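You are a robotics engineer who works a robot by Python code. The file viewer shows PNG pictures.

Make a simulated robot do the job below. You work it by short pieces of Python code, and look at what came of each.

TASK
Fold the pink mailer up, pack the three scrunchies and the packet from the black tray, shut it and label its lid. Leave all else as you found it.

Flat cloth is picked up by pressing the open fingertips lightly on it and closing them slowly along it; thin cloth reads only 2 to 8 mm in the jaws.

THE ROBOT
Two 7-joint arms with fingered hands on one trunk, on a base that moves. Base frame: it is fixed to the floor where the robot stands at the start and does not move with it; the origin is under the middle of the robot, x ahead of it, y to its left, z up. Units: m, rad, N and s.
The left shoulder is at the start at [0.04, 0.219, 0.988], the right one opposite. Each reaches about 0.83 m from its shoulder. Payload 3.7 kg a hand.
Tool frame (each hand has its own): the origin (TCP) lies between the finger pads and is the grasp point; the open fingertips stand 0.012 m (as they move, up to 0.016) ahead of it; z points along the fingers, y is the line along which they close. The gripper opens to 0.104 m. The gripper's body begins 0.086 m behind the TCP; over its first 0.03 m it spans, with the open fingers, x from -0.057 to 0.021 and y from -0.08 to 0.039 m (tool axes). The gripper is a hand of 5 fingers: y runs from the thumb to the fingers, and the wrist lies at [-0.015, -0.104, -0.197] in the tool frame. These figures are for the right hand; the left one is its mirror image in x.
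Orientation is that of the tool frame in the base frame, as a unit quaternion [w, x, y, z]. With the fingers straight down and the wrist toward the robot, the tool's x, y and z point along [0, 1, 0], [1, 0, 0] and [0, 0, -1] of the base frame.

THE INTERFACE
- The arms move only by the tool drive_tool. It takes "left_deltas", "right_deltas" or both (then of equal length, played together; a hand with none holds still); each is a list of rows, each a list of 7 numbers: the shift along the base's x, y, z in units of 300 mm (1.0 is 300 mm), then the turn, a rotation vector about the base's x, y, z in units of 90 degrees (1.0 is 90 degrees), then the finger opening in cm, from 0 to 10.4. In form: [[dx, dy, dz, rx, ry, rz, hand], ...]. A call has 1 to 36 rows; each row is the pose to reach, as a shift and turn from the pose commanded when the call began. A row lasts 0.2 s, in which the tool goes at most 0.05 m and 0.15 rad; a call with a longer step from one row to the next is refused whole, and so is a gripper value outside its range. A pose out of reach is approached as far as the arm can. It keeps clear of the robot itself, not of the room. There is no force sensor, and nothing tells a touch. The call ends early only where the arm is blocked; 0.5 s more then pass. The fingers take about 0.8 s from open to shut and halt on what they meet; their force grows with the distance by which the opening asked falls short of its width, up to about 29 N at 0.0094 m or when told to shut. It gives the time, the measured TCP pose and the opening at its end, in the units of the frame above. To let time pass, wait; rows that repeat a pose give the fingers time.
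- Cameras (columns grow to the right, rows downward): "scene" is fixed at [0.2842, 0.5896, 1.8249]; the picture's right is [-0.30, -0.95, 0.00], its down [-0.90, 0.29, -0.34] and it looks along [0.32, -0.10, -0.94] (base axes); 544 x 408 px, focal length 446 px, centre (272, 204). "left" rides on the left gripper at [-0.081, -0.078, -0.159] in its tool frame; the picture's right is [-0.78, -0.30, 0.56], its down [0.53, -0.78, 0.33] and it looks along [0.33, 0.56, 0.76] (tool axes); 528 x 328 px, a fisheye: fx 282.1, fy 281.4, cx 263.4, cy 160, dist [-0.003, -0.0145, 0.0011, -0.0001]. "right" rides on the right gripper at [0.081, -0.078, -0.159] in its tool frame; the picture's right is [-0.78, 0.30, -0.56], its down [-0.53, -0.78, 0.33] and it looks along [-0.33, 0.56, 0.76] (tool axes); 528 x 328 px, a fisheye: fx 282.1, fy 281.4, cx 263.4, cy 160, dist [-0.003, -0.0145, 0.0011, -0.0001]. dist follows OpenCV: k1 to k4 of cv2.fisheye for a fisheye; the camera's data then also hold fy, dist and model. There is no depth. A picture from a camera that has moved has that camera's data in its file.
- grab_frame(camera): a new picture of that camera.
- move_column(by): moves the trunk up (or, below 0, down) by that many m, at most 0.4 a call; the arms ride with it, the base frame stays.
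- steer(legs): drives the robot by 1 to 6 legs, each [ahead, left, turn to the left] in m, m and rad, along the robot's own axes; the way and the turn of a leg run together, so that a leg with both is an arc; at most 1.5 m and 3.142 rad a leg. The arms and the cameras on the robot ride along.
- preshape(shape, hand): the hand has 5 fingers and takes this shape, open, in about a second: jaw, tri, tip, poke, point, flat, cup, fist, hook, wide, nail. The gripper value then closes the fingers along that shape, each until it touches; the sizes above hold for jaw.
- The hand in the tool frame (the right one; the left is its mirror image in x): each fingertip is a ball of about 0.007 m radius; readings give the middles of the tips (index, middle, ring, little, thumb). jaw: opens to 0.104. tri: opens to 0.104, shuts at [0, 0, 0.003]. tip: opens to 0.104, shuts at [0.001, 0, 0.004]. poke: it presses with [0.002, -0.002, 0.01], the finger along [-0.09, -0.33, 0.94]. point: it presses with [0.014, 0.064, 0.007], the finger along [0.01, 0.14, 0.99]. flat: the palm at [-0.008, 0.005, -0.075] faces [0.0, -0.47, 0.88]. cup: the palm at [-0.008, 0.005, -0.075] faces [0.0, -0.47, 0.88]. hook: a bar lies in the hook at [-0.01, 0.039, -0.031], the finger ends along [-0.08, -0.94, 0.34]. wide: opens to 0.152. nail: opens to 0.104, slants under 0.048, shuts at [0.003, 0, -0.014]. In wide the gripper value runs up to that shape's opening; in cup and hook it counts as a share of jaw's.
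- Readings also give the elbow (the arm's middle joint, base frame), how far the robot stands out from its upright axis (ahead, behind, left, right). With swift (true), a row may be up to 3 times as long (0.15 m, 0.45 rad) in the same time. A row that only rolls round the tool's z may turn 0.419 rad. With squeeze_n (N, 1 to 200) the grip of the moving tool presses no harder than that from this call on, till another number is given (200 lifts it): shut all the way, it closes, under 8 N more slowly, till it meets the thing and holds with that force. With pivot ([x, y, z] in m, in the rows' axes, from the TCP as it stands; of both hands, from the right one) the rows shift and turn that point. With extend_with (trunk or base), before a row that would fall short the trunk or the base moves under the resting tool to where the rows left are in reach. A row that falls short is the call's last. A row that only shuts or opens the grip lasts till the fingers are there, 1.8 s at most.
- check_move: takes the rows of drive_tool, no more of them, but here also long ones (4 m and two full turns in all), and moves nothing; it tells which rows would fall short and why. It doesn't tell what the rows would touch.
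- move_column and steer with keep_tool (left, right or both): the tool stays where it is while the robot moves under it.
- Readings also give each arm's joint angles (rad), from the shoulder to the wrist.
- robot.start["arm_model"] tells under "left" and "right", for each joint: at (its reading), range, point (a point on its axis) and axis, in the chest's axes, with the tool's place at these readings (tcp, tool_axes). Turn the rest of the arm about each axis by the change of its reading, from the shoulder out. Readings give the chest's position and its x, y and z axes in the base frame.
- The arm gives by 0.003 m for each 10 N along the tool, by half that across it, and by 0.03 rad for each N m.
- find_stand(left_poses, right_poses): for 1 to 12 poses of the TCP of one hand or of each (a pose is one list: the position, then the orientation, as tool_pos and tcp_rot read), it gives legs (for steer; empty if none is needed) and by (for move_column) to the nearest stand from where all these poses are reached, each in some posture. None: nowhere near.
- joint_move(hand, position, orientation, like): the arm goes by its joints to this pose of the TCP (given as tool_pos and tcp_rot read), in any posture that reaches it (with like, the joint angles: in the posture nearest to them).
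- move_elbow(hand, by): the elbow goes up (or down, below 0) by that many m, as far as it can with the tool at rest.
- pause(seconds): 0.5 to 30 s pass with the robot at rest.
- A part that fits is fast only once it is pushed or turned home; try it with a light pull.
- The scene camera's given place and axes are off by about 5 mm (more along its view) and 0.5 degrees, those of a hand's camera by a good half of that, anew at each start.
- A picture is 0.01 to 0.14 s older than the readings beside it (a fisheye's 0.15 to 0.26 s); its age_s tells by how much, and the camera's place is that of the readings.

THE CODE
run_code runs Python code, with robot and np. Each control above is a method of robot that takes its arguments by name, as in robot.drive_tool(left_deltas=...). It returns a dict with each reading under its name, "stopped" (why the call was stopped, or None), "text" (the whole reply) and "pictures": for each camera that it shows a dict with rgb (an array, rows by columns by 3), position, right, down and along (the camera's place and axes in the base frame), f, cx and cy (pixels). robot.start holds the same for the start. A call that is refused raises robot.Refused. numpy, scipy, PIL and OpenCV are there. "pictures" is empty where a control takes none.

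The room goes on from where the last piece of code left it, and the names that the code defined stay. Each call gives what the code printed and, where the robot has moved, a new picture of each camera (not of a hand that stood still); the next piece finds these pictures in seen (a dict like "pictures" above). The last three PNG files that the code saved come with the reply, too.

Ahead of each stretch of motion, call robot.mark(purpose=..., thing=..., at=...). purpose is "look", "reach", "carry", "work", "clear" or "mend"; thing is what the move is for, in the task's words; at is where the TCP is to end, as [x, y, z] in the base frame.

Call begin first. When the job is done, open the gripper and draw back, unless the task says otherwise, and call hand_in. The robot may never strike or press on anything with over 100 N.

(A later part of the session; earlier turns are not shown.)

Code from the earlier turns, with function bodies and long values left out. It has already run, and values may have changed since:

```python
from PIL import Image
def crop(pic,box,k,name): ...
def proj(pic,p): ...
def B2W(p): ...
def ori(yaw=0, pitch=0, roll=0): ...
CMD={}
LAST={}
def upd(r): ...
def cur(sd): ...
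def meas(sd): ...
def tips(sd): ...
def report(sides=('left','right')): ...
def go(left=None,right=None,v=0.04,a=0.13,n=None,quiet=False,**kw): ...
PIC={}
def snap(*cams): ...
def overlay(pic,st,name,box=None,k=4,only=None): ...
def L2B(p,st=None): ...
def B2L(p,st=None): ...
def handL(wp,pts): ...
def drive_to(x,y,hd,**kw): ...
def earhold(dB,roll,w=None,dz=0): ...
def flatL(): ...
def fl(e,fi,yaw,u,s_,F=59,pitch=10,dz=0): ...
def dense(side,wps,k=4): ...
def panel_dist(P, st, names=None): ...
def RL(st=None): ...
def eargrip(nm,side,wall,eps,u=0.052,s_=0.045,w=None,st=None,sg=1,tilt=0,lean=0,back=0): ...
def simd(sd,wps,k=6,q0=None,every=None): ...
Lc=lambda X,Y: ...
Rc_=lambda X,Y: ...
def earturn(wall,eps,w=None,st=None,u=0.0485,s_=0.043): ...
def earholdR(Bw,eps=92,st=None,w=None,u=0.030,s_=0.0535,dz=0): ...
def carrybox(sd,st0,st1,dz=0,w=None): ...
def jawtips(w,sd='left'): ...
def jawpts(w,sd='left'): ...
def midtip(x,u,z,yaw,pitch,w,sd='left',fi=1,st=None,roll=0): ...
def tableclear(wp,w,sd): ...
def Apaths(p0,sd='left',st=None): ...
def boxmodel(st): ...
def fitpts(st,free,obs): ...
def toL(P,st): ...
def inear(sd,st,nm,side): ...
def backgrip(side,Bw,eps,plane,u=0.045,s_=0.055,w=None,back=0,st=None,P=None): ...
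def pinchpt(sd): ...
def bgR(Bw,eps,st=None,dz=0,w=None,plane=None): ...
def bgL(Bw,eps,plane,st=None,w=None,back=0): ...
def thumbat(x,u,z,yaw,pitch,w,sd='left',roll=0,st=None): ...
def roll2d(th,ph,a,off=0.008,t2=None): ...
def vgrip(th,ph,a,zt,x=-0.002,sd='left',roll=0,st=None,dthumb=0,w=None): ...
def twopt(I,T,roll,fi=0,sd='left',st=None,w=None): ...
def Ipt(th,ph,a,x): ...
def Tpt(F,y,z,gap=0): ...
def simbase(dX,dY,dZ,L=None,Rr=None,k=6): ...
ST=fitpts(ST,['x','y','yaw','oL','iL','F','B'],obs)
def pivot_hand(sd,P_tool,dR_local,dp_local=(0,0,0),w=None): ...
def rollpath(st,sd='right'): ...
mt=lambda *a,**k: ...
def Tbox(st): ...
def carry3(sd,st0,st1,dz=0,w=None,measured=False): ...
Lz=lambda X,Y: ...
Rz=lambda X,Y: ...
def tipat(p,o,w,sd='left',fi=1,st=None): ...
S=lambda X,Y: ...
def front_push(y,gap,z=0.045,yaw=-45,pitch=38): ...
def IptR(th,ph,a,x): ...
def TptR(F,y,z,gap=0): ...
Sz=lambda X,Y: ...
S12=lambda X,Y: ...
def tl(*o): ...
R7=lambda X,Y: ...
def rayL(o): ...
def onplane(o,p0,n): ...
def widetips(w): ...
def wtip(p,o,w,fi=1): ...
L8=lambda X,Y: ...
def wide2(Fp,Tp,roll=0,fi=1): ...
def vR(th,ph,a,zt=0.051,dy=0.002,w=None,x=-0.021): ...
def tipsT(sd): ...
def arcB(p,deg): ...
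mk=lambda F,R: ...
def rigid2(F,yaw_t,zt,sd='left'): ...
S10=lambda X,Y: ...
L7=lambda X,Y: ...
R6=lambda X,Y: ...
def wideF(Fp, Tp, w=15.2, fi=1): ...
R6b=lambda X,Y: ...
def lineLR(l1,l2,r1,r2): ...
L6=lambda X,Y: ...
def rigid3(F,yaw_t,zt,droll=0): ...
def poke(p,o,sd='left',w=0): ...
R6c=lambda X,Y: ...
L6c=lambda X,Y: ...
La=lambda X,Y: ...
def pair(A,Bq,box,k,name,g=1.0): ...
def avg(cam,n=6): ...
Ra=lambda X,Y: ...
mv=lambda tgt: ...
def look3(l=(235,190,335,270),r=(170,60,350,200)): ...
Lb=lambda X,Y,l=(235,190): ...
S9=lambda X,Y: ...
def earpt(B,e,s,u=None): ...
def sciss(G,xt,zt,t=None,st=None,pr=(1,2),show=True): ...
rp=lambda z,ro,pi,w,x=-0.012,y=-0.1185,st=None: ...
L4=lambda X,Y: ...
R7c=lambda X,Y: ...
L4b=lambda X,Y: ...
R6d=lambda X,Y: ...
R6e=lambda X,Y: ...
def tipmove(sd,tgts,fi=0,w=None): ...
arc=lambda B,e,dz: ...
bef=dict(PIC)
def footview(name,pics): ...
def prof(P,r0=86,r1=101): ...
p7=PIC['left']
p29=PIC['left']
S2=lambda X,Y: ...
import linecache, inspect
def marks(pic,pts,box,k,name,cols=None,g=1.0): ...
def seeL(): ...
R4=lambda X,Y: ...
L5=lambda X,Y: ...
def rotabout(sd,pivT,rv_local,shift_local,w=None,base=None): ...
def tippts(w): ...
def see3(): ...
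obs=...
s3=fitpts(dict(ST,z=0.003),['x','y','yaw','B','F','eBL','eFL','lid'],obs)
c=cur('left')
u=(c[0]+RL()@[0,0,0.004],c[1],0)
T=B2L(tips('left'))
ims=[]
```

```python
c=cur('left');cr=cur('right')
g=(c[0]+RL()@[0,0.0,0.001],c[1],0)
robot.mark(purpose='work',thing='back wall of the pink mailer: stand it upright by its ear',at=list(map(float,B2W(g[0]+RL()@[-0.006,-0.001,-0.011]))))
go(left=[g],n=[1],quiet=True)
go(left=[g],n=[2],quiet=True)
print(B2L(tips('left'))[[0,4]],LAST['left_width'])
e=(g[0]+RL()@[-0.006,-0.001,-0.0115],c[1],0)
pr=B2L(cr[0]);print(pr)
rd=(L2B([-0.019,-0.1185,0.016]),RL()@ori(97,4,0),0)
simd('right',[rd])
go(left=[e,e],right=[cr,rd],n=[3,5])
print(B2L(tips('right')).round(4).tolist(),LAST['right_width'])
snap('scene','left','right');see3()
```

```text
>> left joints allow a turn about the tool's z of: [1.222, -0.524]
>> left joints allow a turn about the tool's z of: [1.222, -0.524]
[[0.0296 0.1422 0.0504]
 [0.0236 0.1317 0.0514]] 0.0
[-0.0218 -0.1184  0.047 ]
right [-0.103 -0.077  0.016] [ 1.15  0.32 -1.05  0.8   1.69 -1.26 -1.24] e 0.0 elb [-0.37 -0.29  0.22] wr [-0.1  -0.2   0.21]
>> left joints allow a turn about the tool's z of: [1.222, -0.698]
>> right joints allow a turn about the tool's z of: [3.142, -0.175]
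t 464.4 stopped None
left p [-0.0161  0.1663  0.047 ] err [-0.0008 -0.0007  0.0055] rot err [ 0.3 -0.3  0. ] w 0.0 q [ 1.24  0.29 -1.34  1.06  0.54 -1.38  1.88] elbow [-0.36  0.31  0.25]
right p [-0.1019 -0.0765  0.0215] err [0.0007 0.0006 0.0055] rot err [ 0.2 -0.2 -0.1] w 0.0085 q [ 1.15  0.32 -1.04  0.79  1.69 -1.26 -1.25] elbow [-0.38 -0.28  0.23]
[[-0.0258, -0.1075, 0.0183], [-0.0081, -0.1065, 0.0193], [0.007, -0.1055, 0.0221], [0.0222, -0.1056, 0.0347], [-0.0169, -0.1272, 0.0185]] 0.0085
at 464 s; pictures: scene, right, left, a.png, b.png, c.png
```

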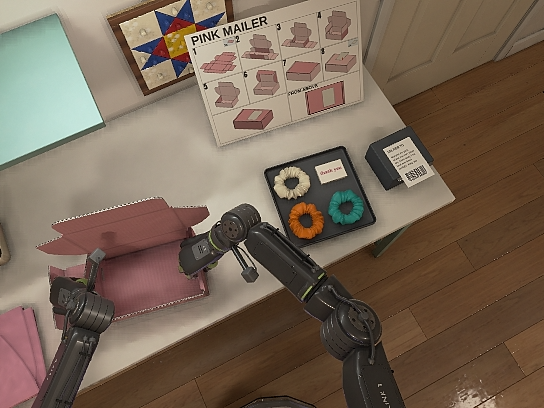

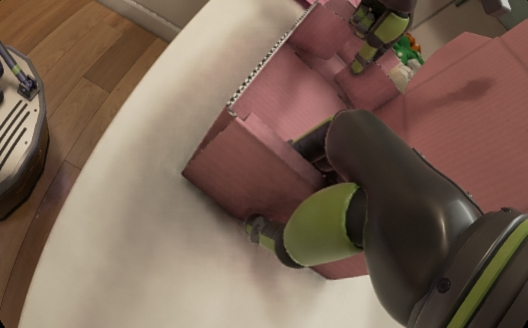

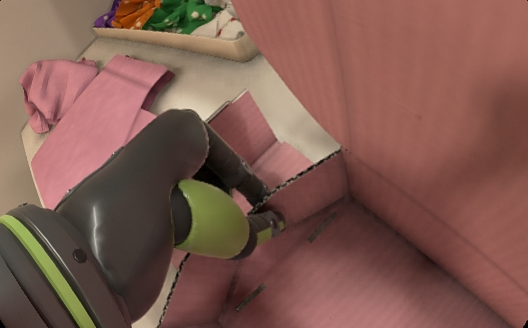

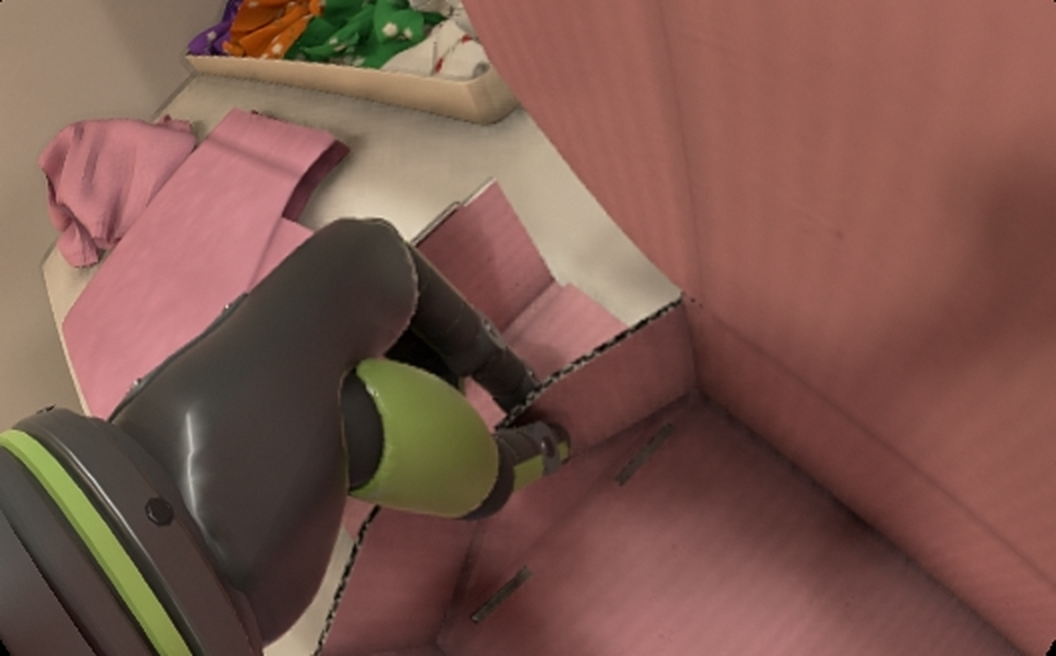

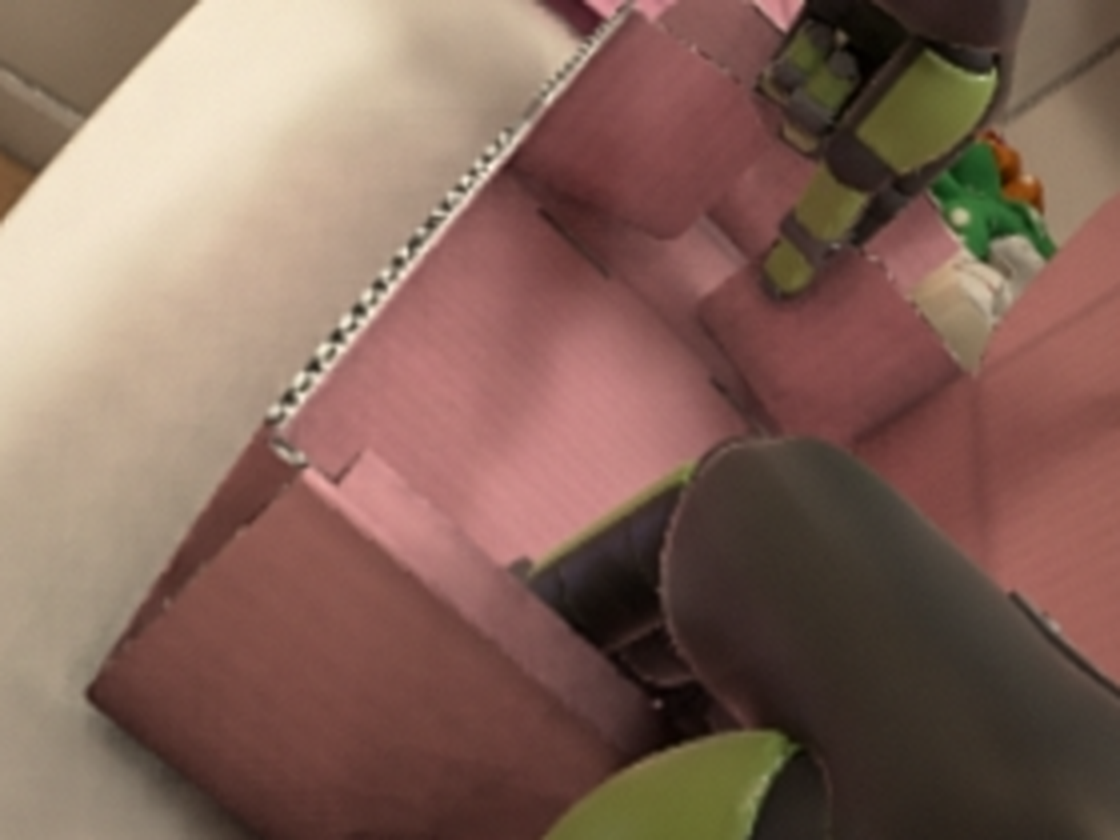

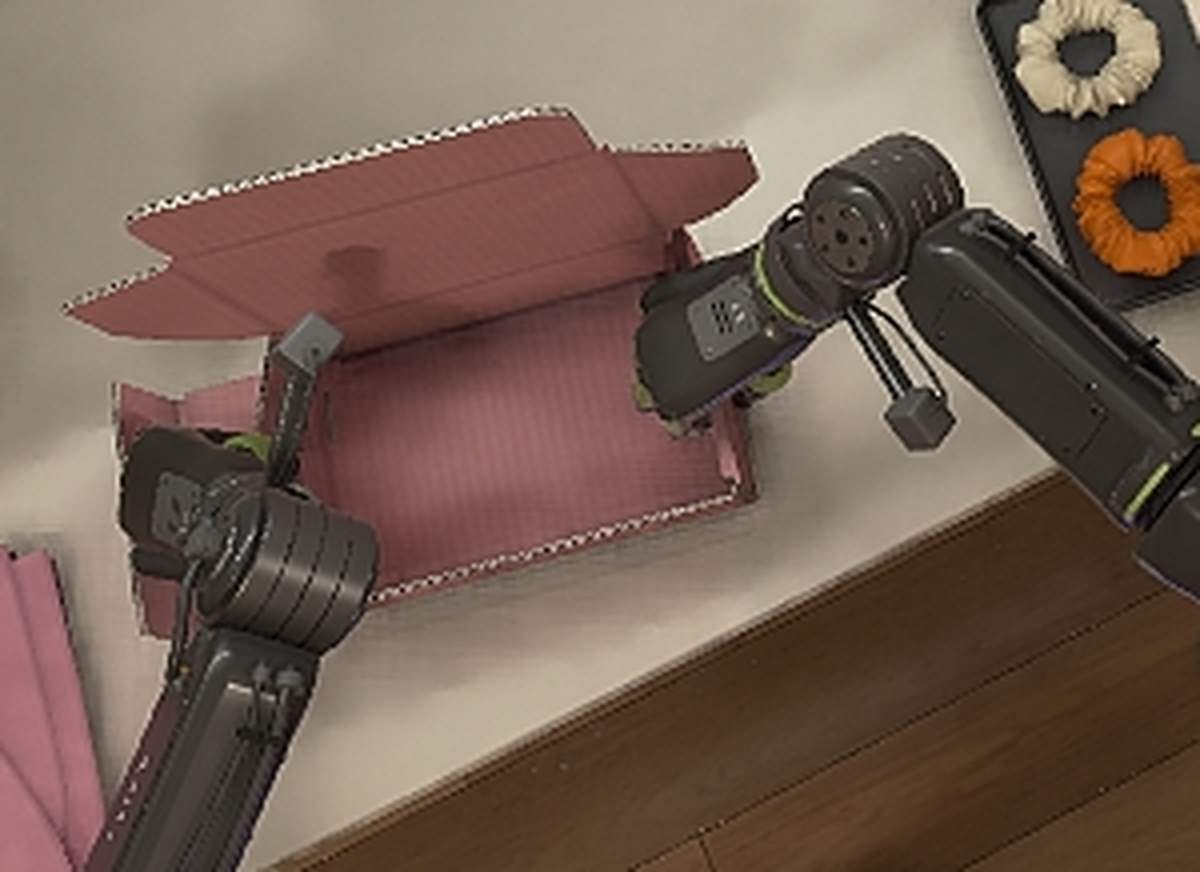

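```python
c=cur('left');cr=cur('right')
go(right=[(cr[0]+[0,0,0.003],cr[1],0)],n=[3],squeeze_n=29,quiet=True)
print(B2L(tips('right')).round(4).tolist(),LAST['right_width'])
u=(c[0]+RL()@[0,0,0.004],c[1],0)
robot.mark(purpose='clear',thing='back left ear of the pink mailer',at=list(map(float,B2W(u[0]))))
go(left=[u,(u[0]+[0,0,0.002],c[1],2.6),(u[0]+[0,0,0.002],c[1],2.6)],n=[1,1,1])
snap('scene','left','right');see3()
```

```text
>> right joints allow a turn about the tool's z of: [3.142, -0.175]
[[-0.0244, -0.1066, 0.0175], [-0.0086, -0.1061, 0.0183], [0.0066, -0.1067, 0.0212], [0.0216, -0.1056, 0.0345], [-0.0179, -0.1243, 0.0184]] 0.0061
>> left joints allow a turn about the tool's z of: [1.396, -0.698]
t 466.4 stopped None
left p [-0.017   0.1668  0.0483] err [-0.0017 -0.0003  0.0008] rot err [ 0.1  0.2 -0.2] w 0.0238 q [ 1.25  0.29 -1.34  1.07  0.54 -1.4   1.88] elbow [-0.36  0.31  0.25]
at 466 s; pictures: scene, left, a.png, b.png, c.png
```

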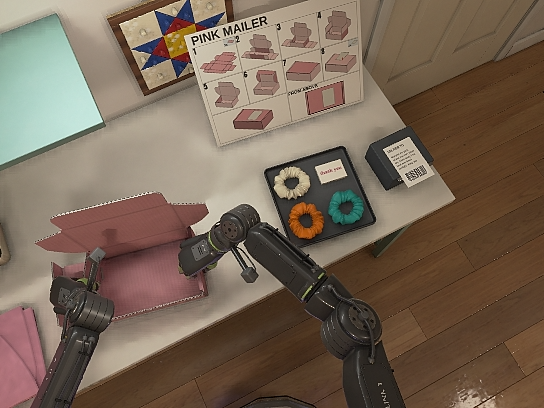

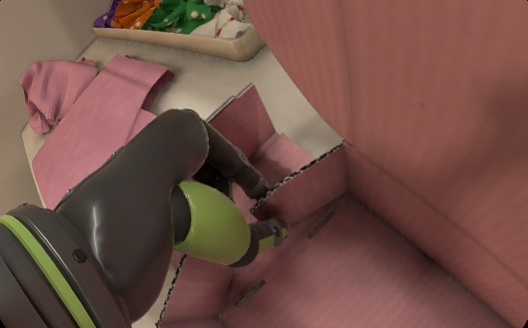

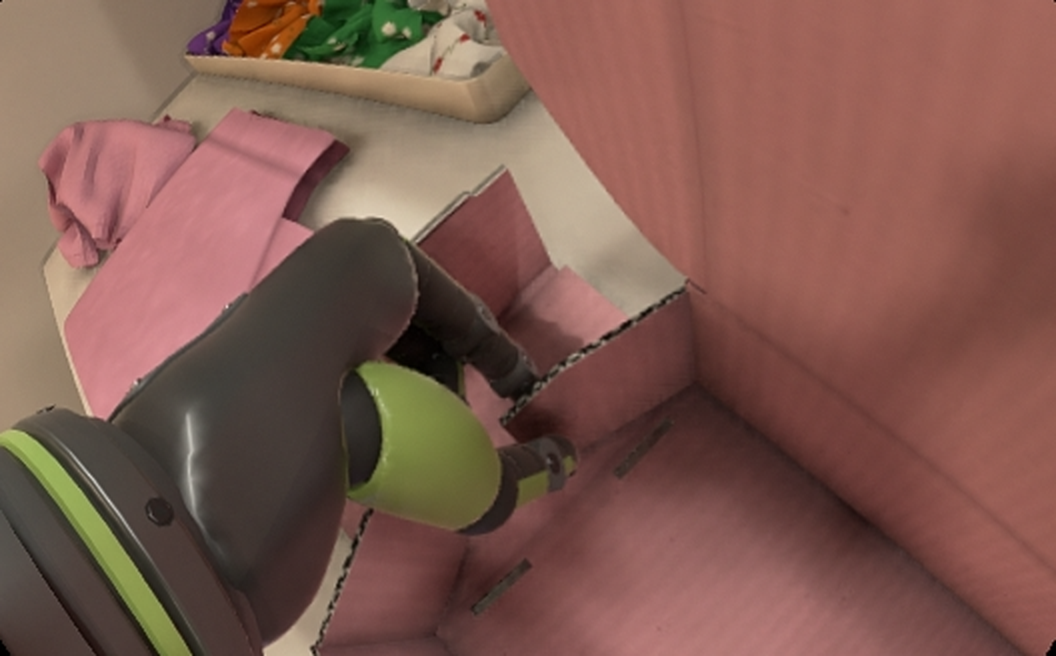

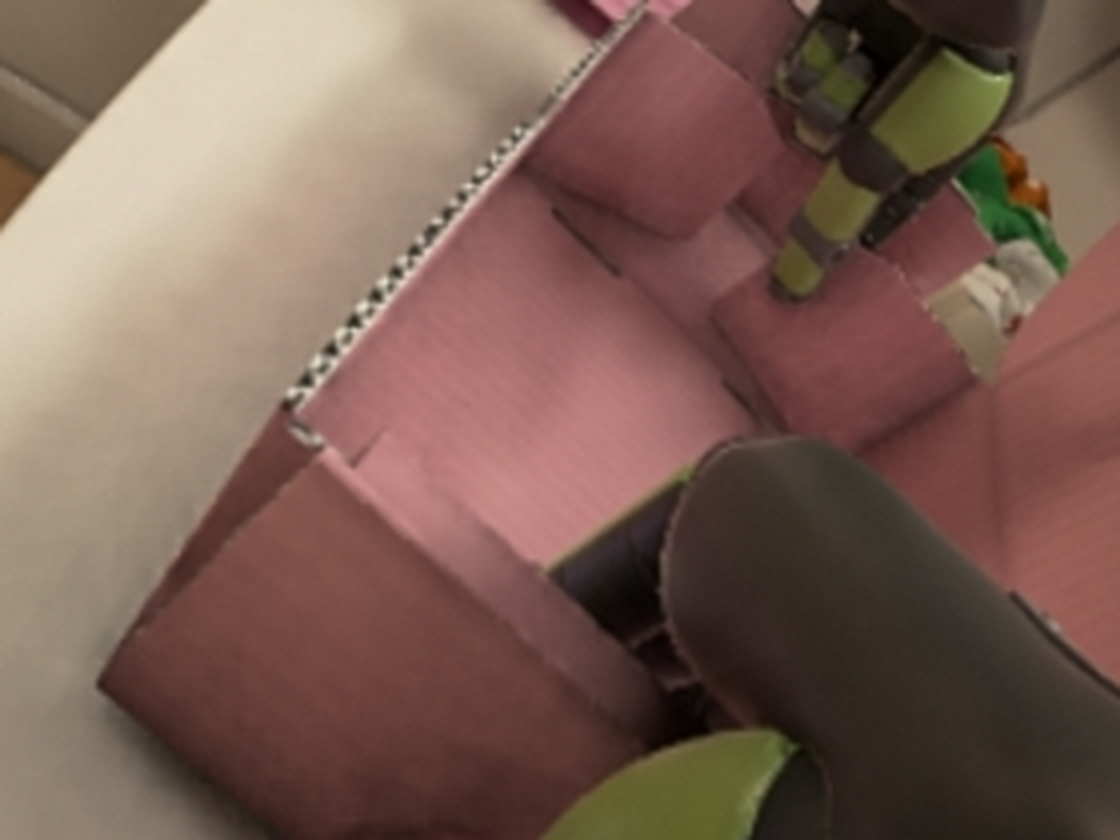

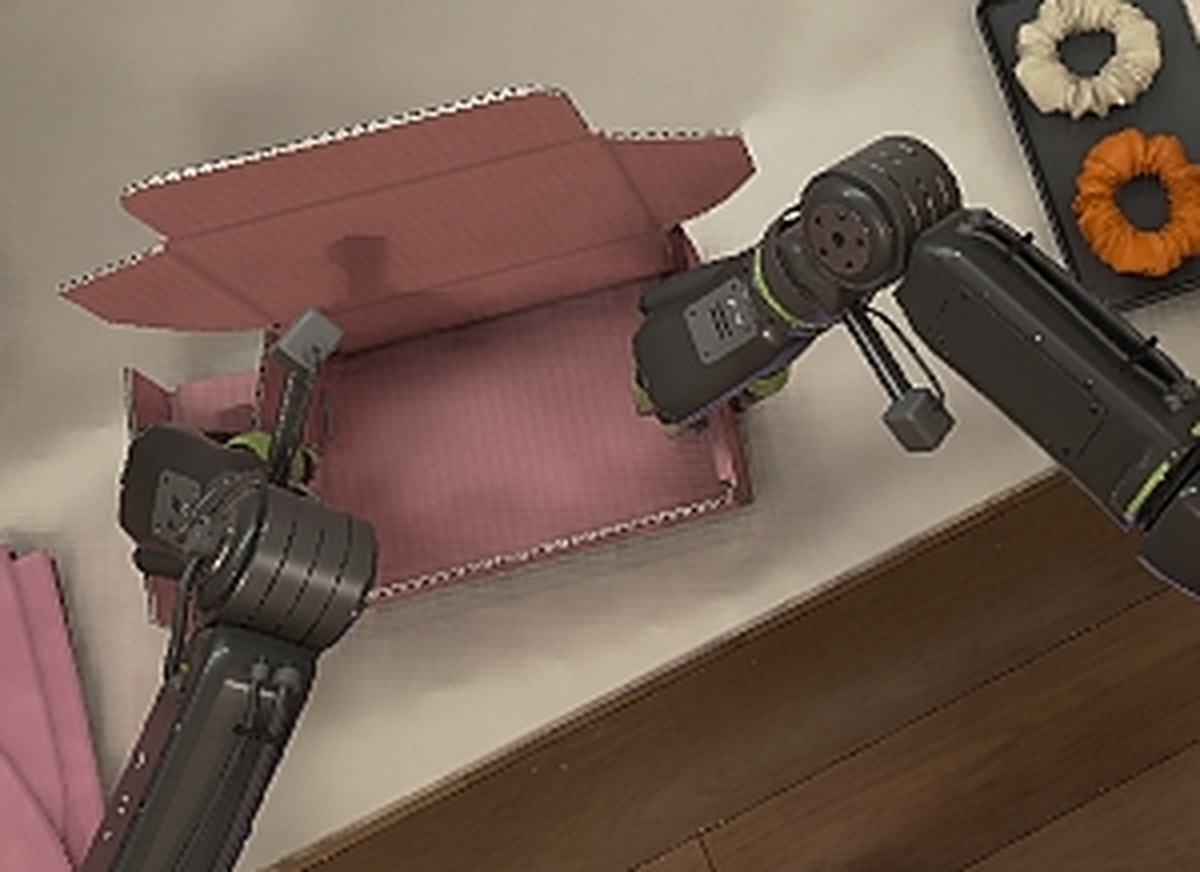

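```python
obs=[S(166,243)+('lid',2),S(598,135)+('lid',3),S(674,228)+('B',3),S(752,500)+('base',0),
R4(291,404)+('F',3),R4(648,4)+('F',2),R4(985,378)+('B',2),R4(712,315)+('eBL',1),R4(97,686)+('base',0),
Lc(690,285)+('B',2),Lc(698,385)+('base',2),Lc(437,635)+('base',3)]
s3=fitpts(dict(ST,z=0.003),['x','y','yaw','B','F','eBL','lid'],obs)
ST.update({k:v for k,v in s3.items() if k!='z'});s2=dict(ST,z=0.003)
c=cur('left');pl=B2L(c[0])
W=[(L2B(pl+[-0.008,0.002,0.04]),c[1],2.6),(L2B([-0.01,0.125,0.125]),RL()@ori(45,8,-12),2.6),(L2B([-0.06,0.05,0.15]),RL()@ori(5,28,-3),2.6)]
o=(-24,45,0)
Wp=[poke((-0.108,-0.075,0.105),o),poke((-0.102,-0.102,0.066),o),poke((-0.090,-0.102,0.065),o),poke((-0.075,-0.102,0.067),o)]
simd('left',W+Wp)
robot.mark(purpose='reach',thing='front wall of the pink mailer',at=list(map(float,B2W(Wp[1][0]))))
go(left=W,v=[0.025,0.04,0.045],a=0.14,quiet=True)
r=robot.preshape(shape='poke',hand='left');upd(r);CMD['left'][2]=0
robot.mark(purpose='work',thing='front wall of the pink mailer: push it upright',at=list(map(float,B2W(Wp[-1][0]))))
go(left=Wp,v=[0.045,0.03,0.012,0.005],a=0.13)
print(B2L(tips('left'))[0].round(4),LAST['left_fingertips'][0])
snap('scene','left','right');see3()
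```

```text
{'x': -0.0606, 'y': 0.0372, 'yaw': -11.5206, 'B': 89.5095, 'F': 84.3219, 'eBL': 71.1781, 'lid': -1.7619} res [ 0.4  0.2  1.  -0.4  0.6 -0.3  1.   0.9 -0.7  1.3 -0.7  0.3  0.1  0.8  0.3  0.5  1.3 -1.7  0.4  0.8 -1.1 -3.1 -1.1  0.2]
left [-0.023  0.171  0.087] [ 1.29  0.34 -1.31  1.18  0.58 -1.48  1.87] e 0.0 elb [-0.36  0.32  0.27] wr [-0.14  0.13  0.27]
left [-0.045  0.162  0.125] [ 1.35  0.47 -1.37  1.44  0.57 -1.44  1.65] e 0.0 elb [-0.37  0.36  0.28] wr [-0.18  0.13  0.3 ]
left [-0.109  0.098  0.15 ] [ 1.34  0.66 -1.52  1.92  0.26 -1.15  1.45] e 0.0 elb [-0.4   0.41  0.29] wr [-0.29  0.14  0.27]
left [-0.183 -0.011  0.107] [ 1.07  0.63 -1.58  1.97 -0.42 -0.75  1.59] e 0.0 elb [-0.42  0.41  0.22] wr [-0.35  0.13  0.17]
left [-0.182 -0.038  0.068] [ 0.98  0.53 -1.58  1.85 -0.53 -0.75  1.64] e 0.0 elb [-0.42  0.38  0.19] wr [-0.35  0.1   0.13]
left [-0.17  -0.041  0.067] [ 0.99  0.51 -1.57  1.81 -0.53 -0.72  1.65] e 0.0 elb [-0.42  0.37  0.19] wr [-0.34  0.1   0.13]
left [-0.156 -0.044  0.069] [ 1.01  0.49 -1.57  1.76 -0.52 -0.68  1.65] e 0.0 elb [-0.41  0.37  0.19] wr [-0.32  0.09  0.13]
>> left joints allow a turn about the tool's z of: [1.047, -1.92]
>> left joints allow a turn about the tool's z of: [5.411, -2.269]
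t 473.9 stopped None
left p [-0.1596 -0.0433  0.0683] err [-0.004   0.0006 -0.0005] rot err [ 0.  -0.1 -0. ] w 0.0 q [ 1.03  0.49 -1.59  1.77 -0.51 -0.7   1.66] elbow [-0.41  0.37  0.19]
[-0.0838 -0.1002  0.065 ] [-0.0026, -0.0038, 0.0009]
at 474 s; pictures: scene, left, a.png, b.png, c.png
```

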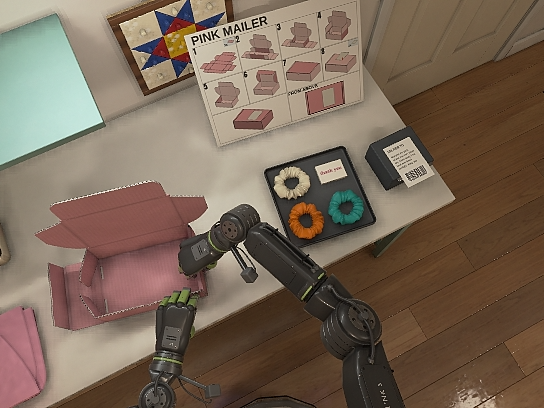

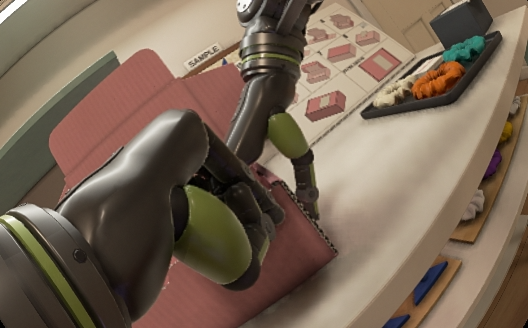

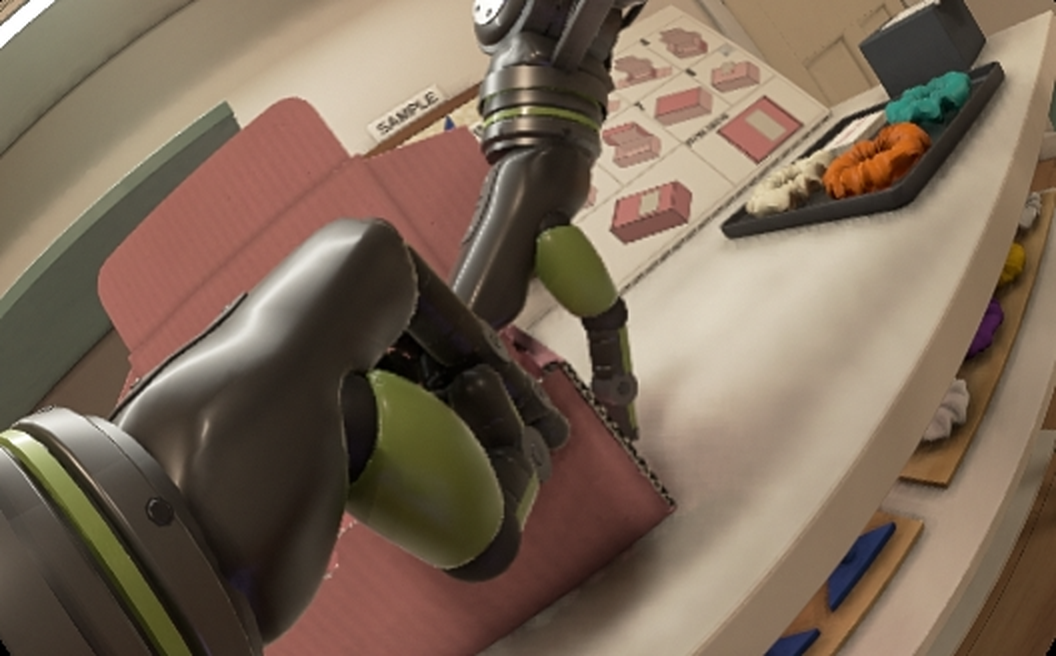

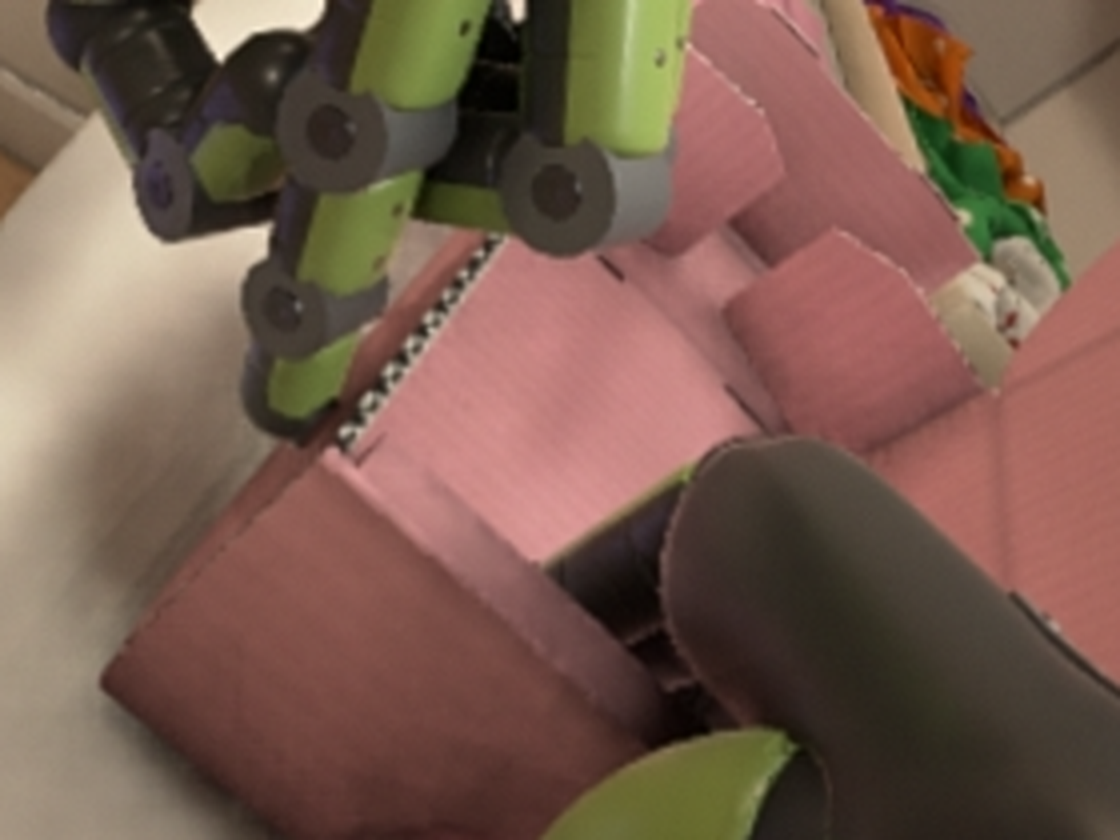

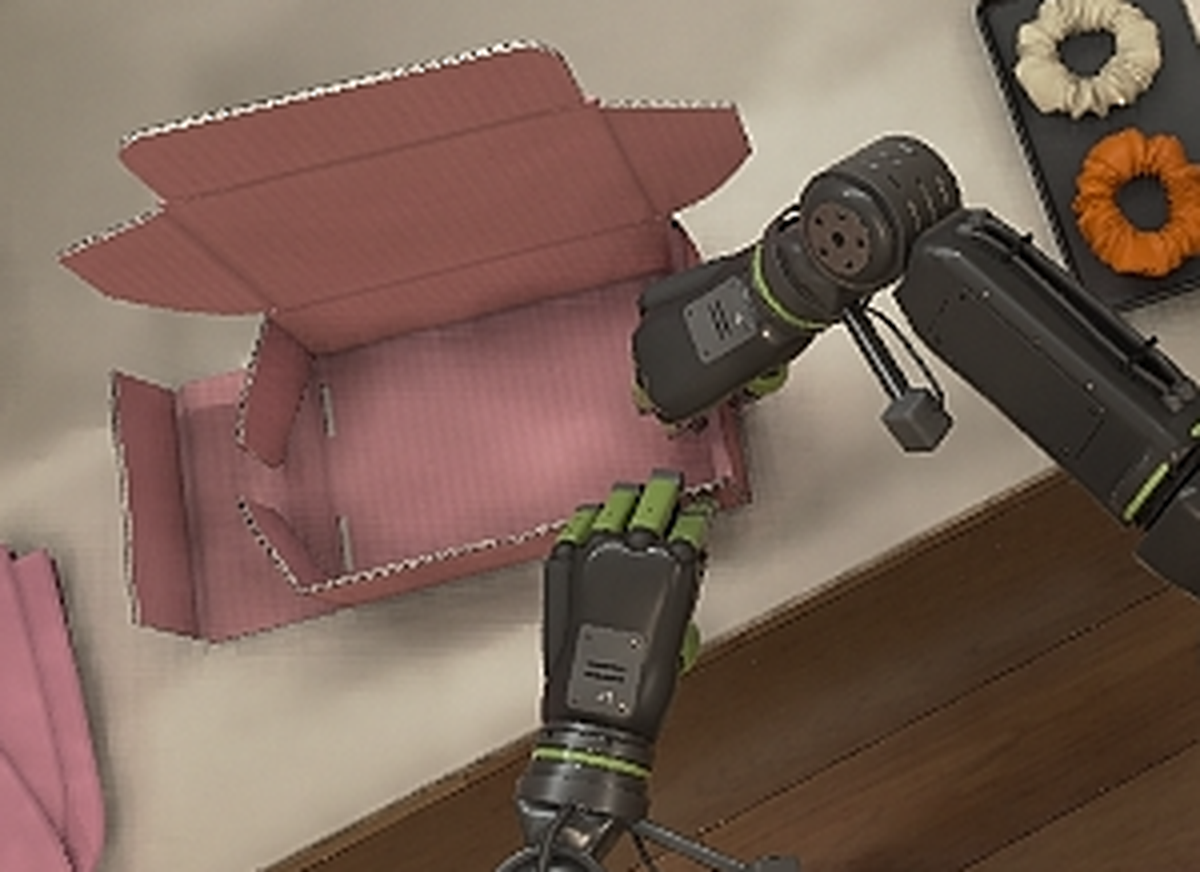

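```python
obs=[S(166,208)+('lid',2),S(595,102)+('lid',3),S(672,217)+('B',3),S(752,501)+('base',0),S(270,311)+('B',2),S(313,354)+('base',2),S(306,590)+('F',2),S(240,445)+('eBL',3),S(276,466)+('eBL',1),S(243,502)+('eFL',3),S(115,372)+('iL',2),S(135,625)+('iL',3),S(207,640)+('oL',3),
R4(345,440)+('F',3),R4(1000,392)+('B',2),R4(722,312)+('eBL',1),R4(100,684)+('base',0),R4(328,452)+('oR',3),R4(838,230)+('eBL',3),
Lc(676,507)+('base',0),Lc(565,362)+('oR',3)]
s3=fitpts(dict(ST,z=0.003),['x','y','yaw','B','F','eBL','eFL','lid','oL','iL','oR'],obs)
ST.update({k:v for k,v in s3.items() if k!='z'});s2=dict(ST,z=0.003)
print(B2L(tips('right')).round(4).tolist(),B2L(meas('right')[0]))
tT=tipsT('right')
for p_,r_ in [(4,0),(12,12),(12,18),(12,24),(16,18),(8,20)]:
    R=ori(92,p_,r_);n=R@np.array([0,-.47,.88]);P0=R@np.array([-0.008,0.005,-0.075])
    out=[]
    for xt in (-0.02,-0.035,-0.048):
        # point of the palm with tool x=xt lying over the inner corner (local y=+0.005 from TCP)
        A=np.array([R[:,0],n,[0,1,0]]);q=np.linalg.solve(A,[xt,n@P0,0.005]);out.append(round(0.081-q[2],4))
    tz=(tT@R.T)[:,2];lim=max(max(0.0105-tz[:4]),0.007-tz[4])
    print(p_,r_,'TCP z at palm contact',out,'lowest TCP z',round(lim,4))
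for p_,r_ in [(12,18),(12,24)]:
    w=(L2B([-0.034,-0.117,0.024]),RL()@ori(92,p_,r_),0)
    simd('right',[w]);P,Rd=jawpts(1,'right');print(panel_dist(handL(w,P),dict(s2,B=91),['lid','dR','tuck','F','B']),handL(w,tT).round(3).tolist())
```

```text
{'x': -0.0587, 'y': 0.0374, 'yaw': -12.0952, 'B': 86.1084, 'F': 90.7084, 'eBL': 65.8841, 'eFL': 61.7907, 'lid': -3.0726, 'oL': 8.4951, 'iL': 79.9272, 'oR': 89.3189} res [-0.2 -0.2  0.4  0.2  0.7  0.4  0.4  0.5  0.1  2.1  0.7  0.9 -0.4  1.1  0.3  1.3  1.1  0.1 -0.2 -0.3 -0.6 -0.6  0.3 -0.4  1.   0.5 -1.5  2.5 -1.7
  0.7  1.8  0.   0.1 -1.5 -0.4  1.1  1.4  0.  -3.   1.  -2.9 -0.5]
[[-0.0259, -0.1087, 0.0184], [-0.0092, -0.1075, 0.0185], [0.0065, -0.1084, 0.0221], [0.0227, -0.1061, 0.0343], [-0.0172, -0.1261, 0.0193]] [-0.0188 -0.1194  0.0214]
4 0 TCP z at palm contact [np.float64(0.0079), np.float64(0.0076), np.float64(0.0074)] lowest TCP z 0.0135
12 12 TCP z at palm contact [np.float64(0.0165), np.float64(0.0195), np.float64(0.022)] lowest TCP z 0.0144
12 18 TCP z at palm contact [np.float64(0.0203), np.float64(0.0248), np.float64(0.0287)] lowest TCP z 0.0171
12 24 TCP z at palm contact [np.float64(0.0249), np.float64(0.0309), np.float64(0.036)] lowest TCP z 0.0198
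16 18 TCP z at palm contact [np.float64(0.0213), np.float64(0.0258), np.float64(0.0297)] lowest TCP z 0.0167
8 20 TCP z at palm contact [np.float64(0.0205), np.float64(0.0254), np.float64(0.0297)] lowest TCP z 0.0185
right [-0.116 -0.07   0.024] [ 1.18  0.2  -0.96  0.44  1.84 -1.43 -1.22] e 0.0 elb [-0.36 -0.25  0.23] wr [-0.08 -0.22  0.18]
{'F': (0.036, 0), 'B': (0.042, 27), 'lid': (0.04, 27), 'dR': (0.04, 27), 'tuck': (0.14, 33)} [[-0.04, -0.105, 0.024], [-0.024, -0.106, 0.019], [-0.008, -0.109, 0.017], [0.011, -0.11, 0.024], [-0.034, -0.124, 0.021]]
right [-0.116 -0.07   0.024] [ 1.26  0.08 -0.94  0.13  1.85 -1.52 -1.31] e 0.0067 elb [-0.35 -0.21  0.26] wr [-0.07 -0.23  0.18]
{'F': (0.036, 0), 'B': (0.033, 27), 'lid': (0.033, 27), 'dR': (0.033, 27), 'tuck': (0.144, 34)} [[-0.04, -0.105, 0.025], [-0.025, -0.106, 0.018], [-0.009, -0.109, 0.015], [0.011, -0.11, 0.019], [-0.034, -0.124, 0.021]]
at 474 s; pictures: none, as the robot has not moved
```

```python
overlay(PIC['right'],s2,'a.png',(290,20,450,130),7,only=['B','eBL','base','lid'])
overlay(PIC['scene'],s2,'b.png',(60,215,210,300),8,only=['B','eBL','base','lid'])
for Bv in (84,86,88):
    M=boxmodel(dict(s2,B=Bv));print(Bv,[np.round((np.array(proj(PIC['right'],B2W(M[n][i])))+0.5-[290,20])*7).tolist() for n,i in (('B',2),('eBL',3),('eBL',1),('base',2))])
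print(bef['right']['position'])
```

```text
84 [[835.0, 562.0], [582.0, 265.0], [375.0, 402.0], [518.0, 704.0]]
86 [[829.0, 551.0], [567.0, 263.0], [366.0, 406.0], [518.0, 704.0]]
88 [[822.0, 541.0], [551.0, 261.0], [358.0, 411.0], [518.0, 704.0]]
[0.4641 0.603  0.9408]
at 474 s; pictures: a.png, b.png
```

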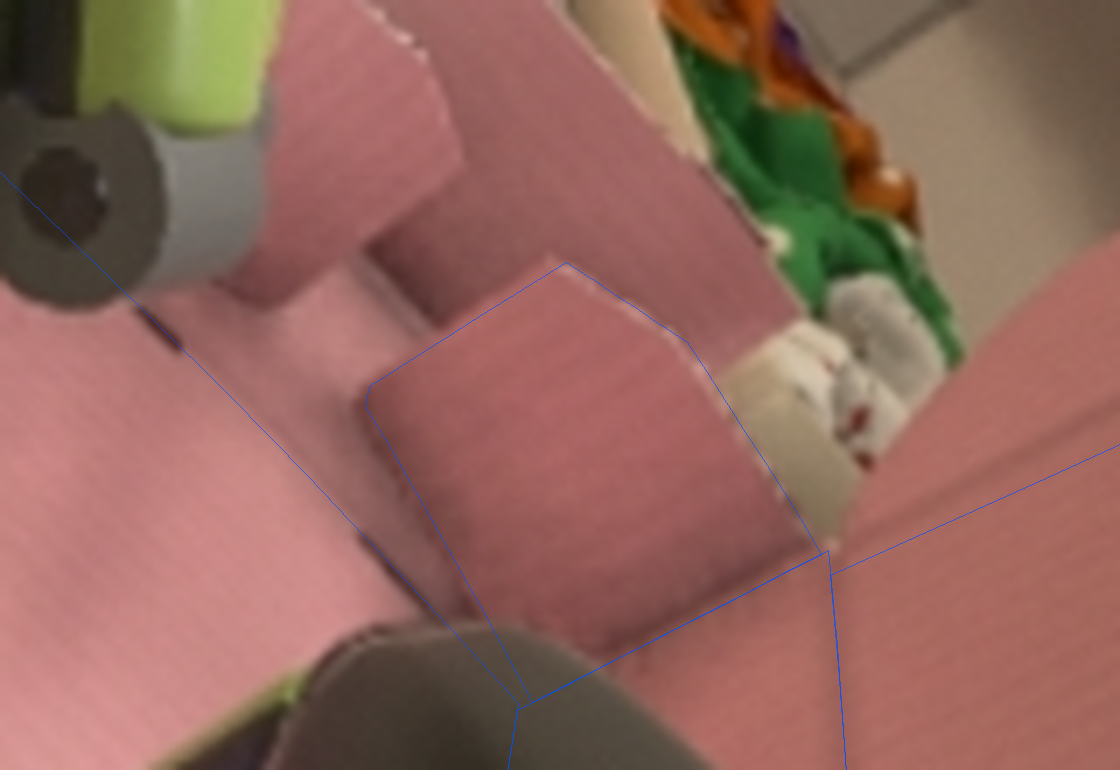

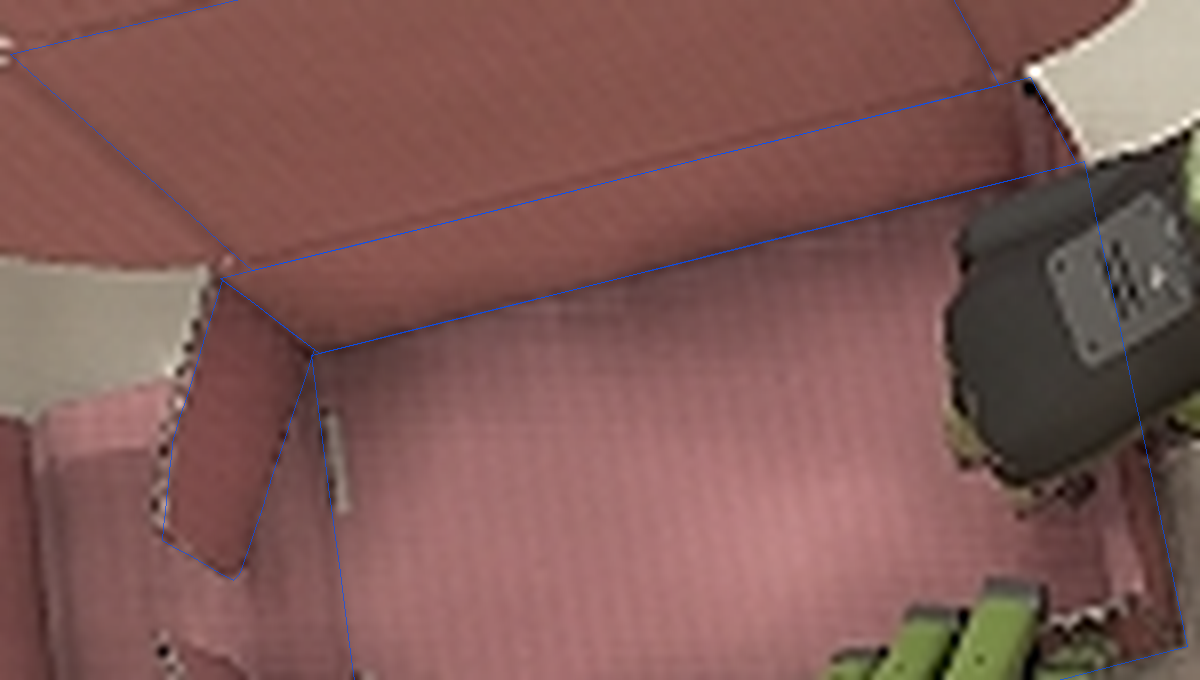

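```python
ST.update(B=84.2,lid=-1)
c=cur('left');cr=cur('right')
l1=(c[0]+RL()@[-0.004,0,0],c[1],0)
go(left=[l1],n=[1],quiet=True)
r1=(L2B([-0.034,-0.1185,0.021]),RL()@ori(93,10,9),0)
r2=(L2B([-0.036,-0.118,0.021]),RL()@ori(92,12,18),0)
robot.mark(purpose='work',thing='top of the right inner wall of the pink mailer: lay the palm on it',at=list(map(float,B2W(r2[0]))))
go(right=[cr,r1,r2],n=[1,4,3],squeeze_n=7)
print(B2L(tips('right')).round(4).tolist(),LAST['right_width'],B2L(tips('left'))[0])
snap('scene','left','right')
crop(PIC['left'],(180,60,400,280),5,'a.png');crop(PIC['right'],(0,0,528,328),2,'b.png');crop(PIC['scene'],(20,170,320,388),4,'c.png')
```

```text
>> left joints allow a turn about the tool's z of: [5.411, -2.269]
>> right joints allow a turn about the tool's z of: [2.793, 0.0]
t 476.7 stopped None
right p [-0.117  -0.0698  0.0227] err [0.0016 0.0007 0.0017] rot err [-0.3 -0.5 -0.2] w 0.0068 q [ 1.17  0.22 -0.94  0.47  1.83 -1.42 -1.22] elbow [-0.37 -0.25  0.23]
[[-0.0397, -0.1077, 0.0231], [-0.0251, -0.1071, 0.0186], [-0.0082, -0.1073, 0.0159], [0.0107, -0.1089, 0.0221], [-0.0351, -0.1273, 0.0177]] 0.0068 [-0.0848 -0.1026  0.0652]
at 477 s; pictures: scene, right, a.png, b.png, c.png
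```

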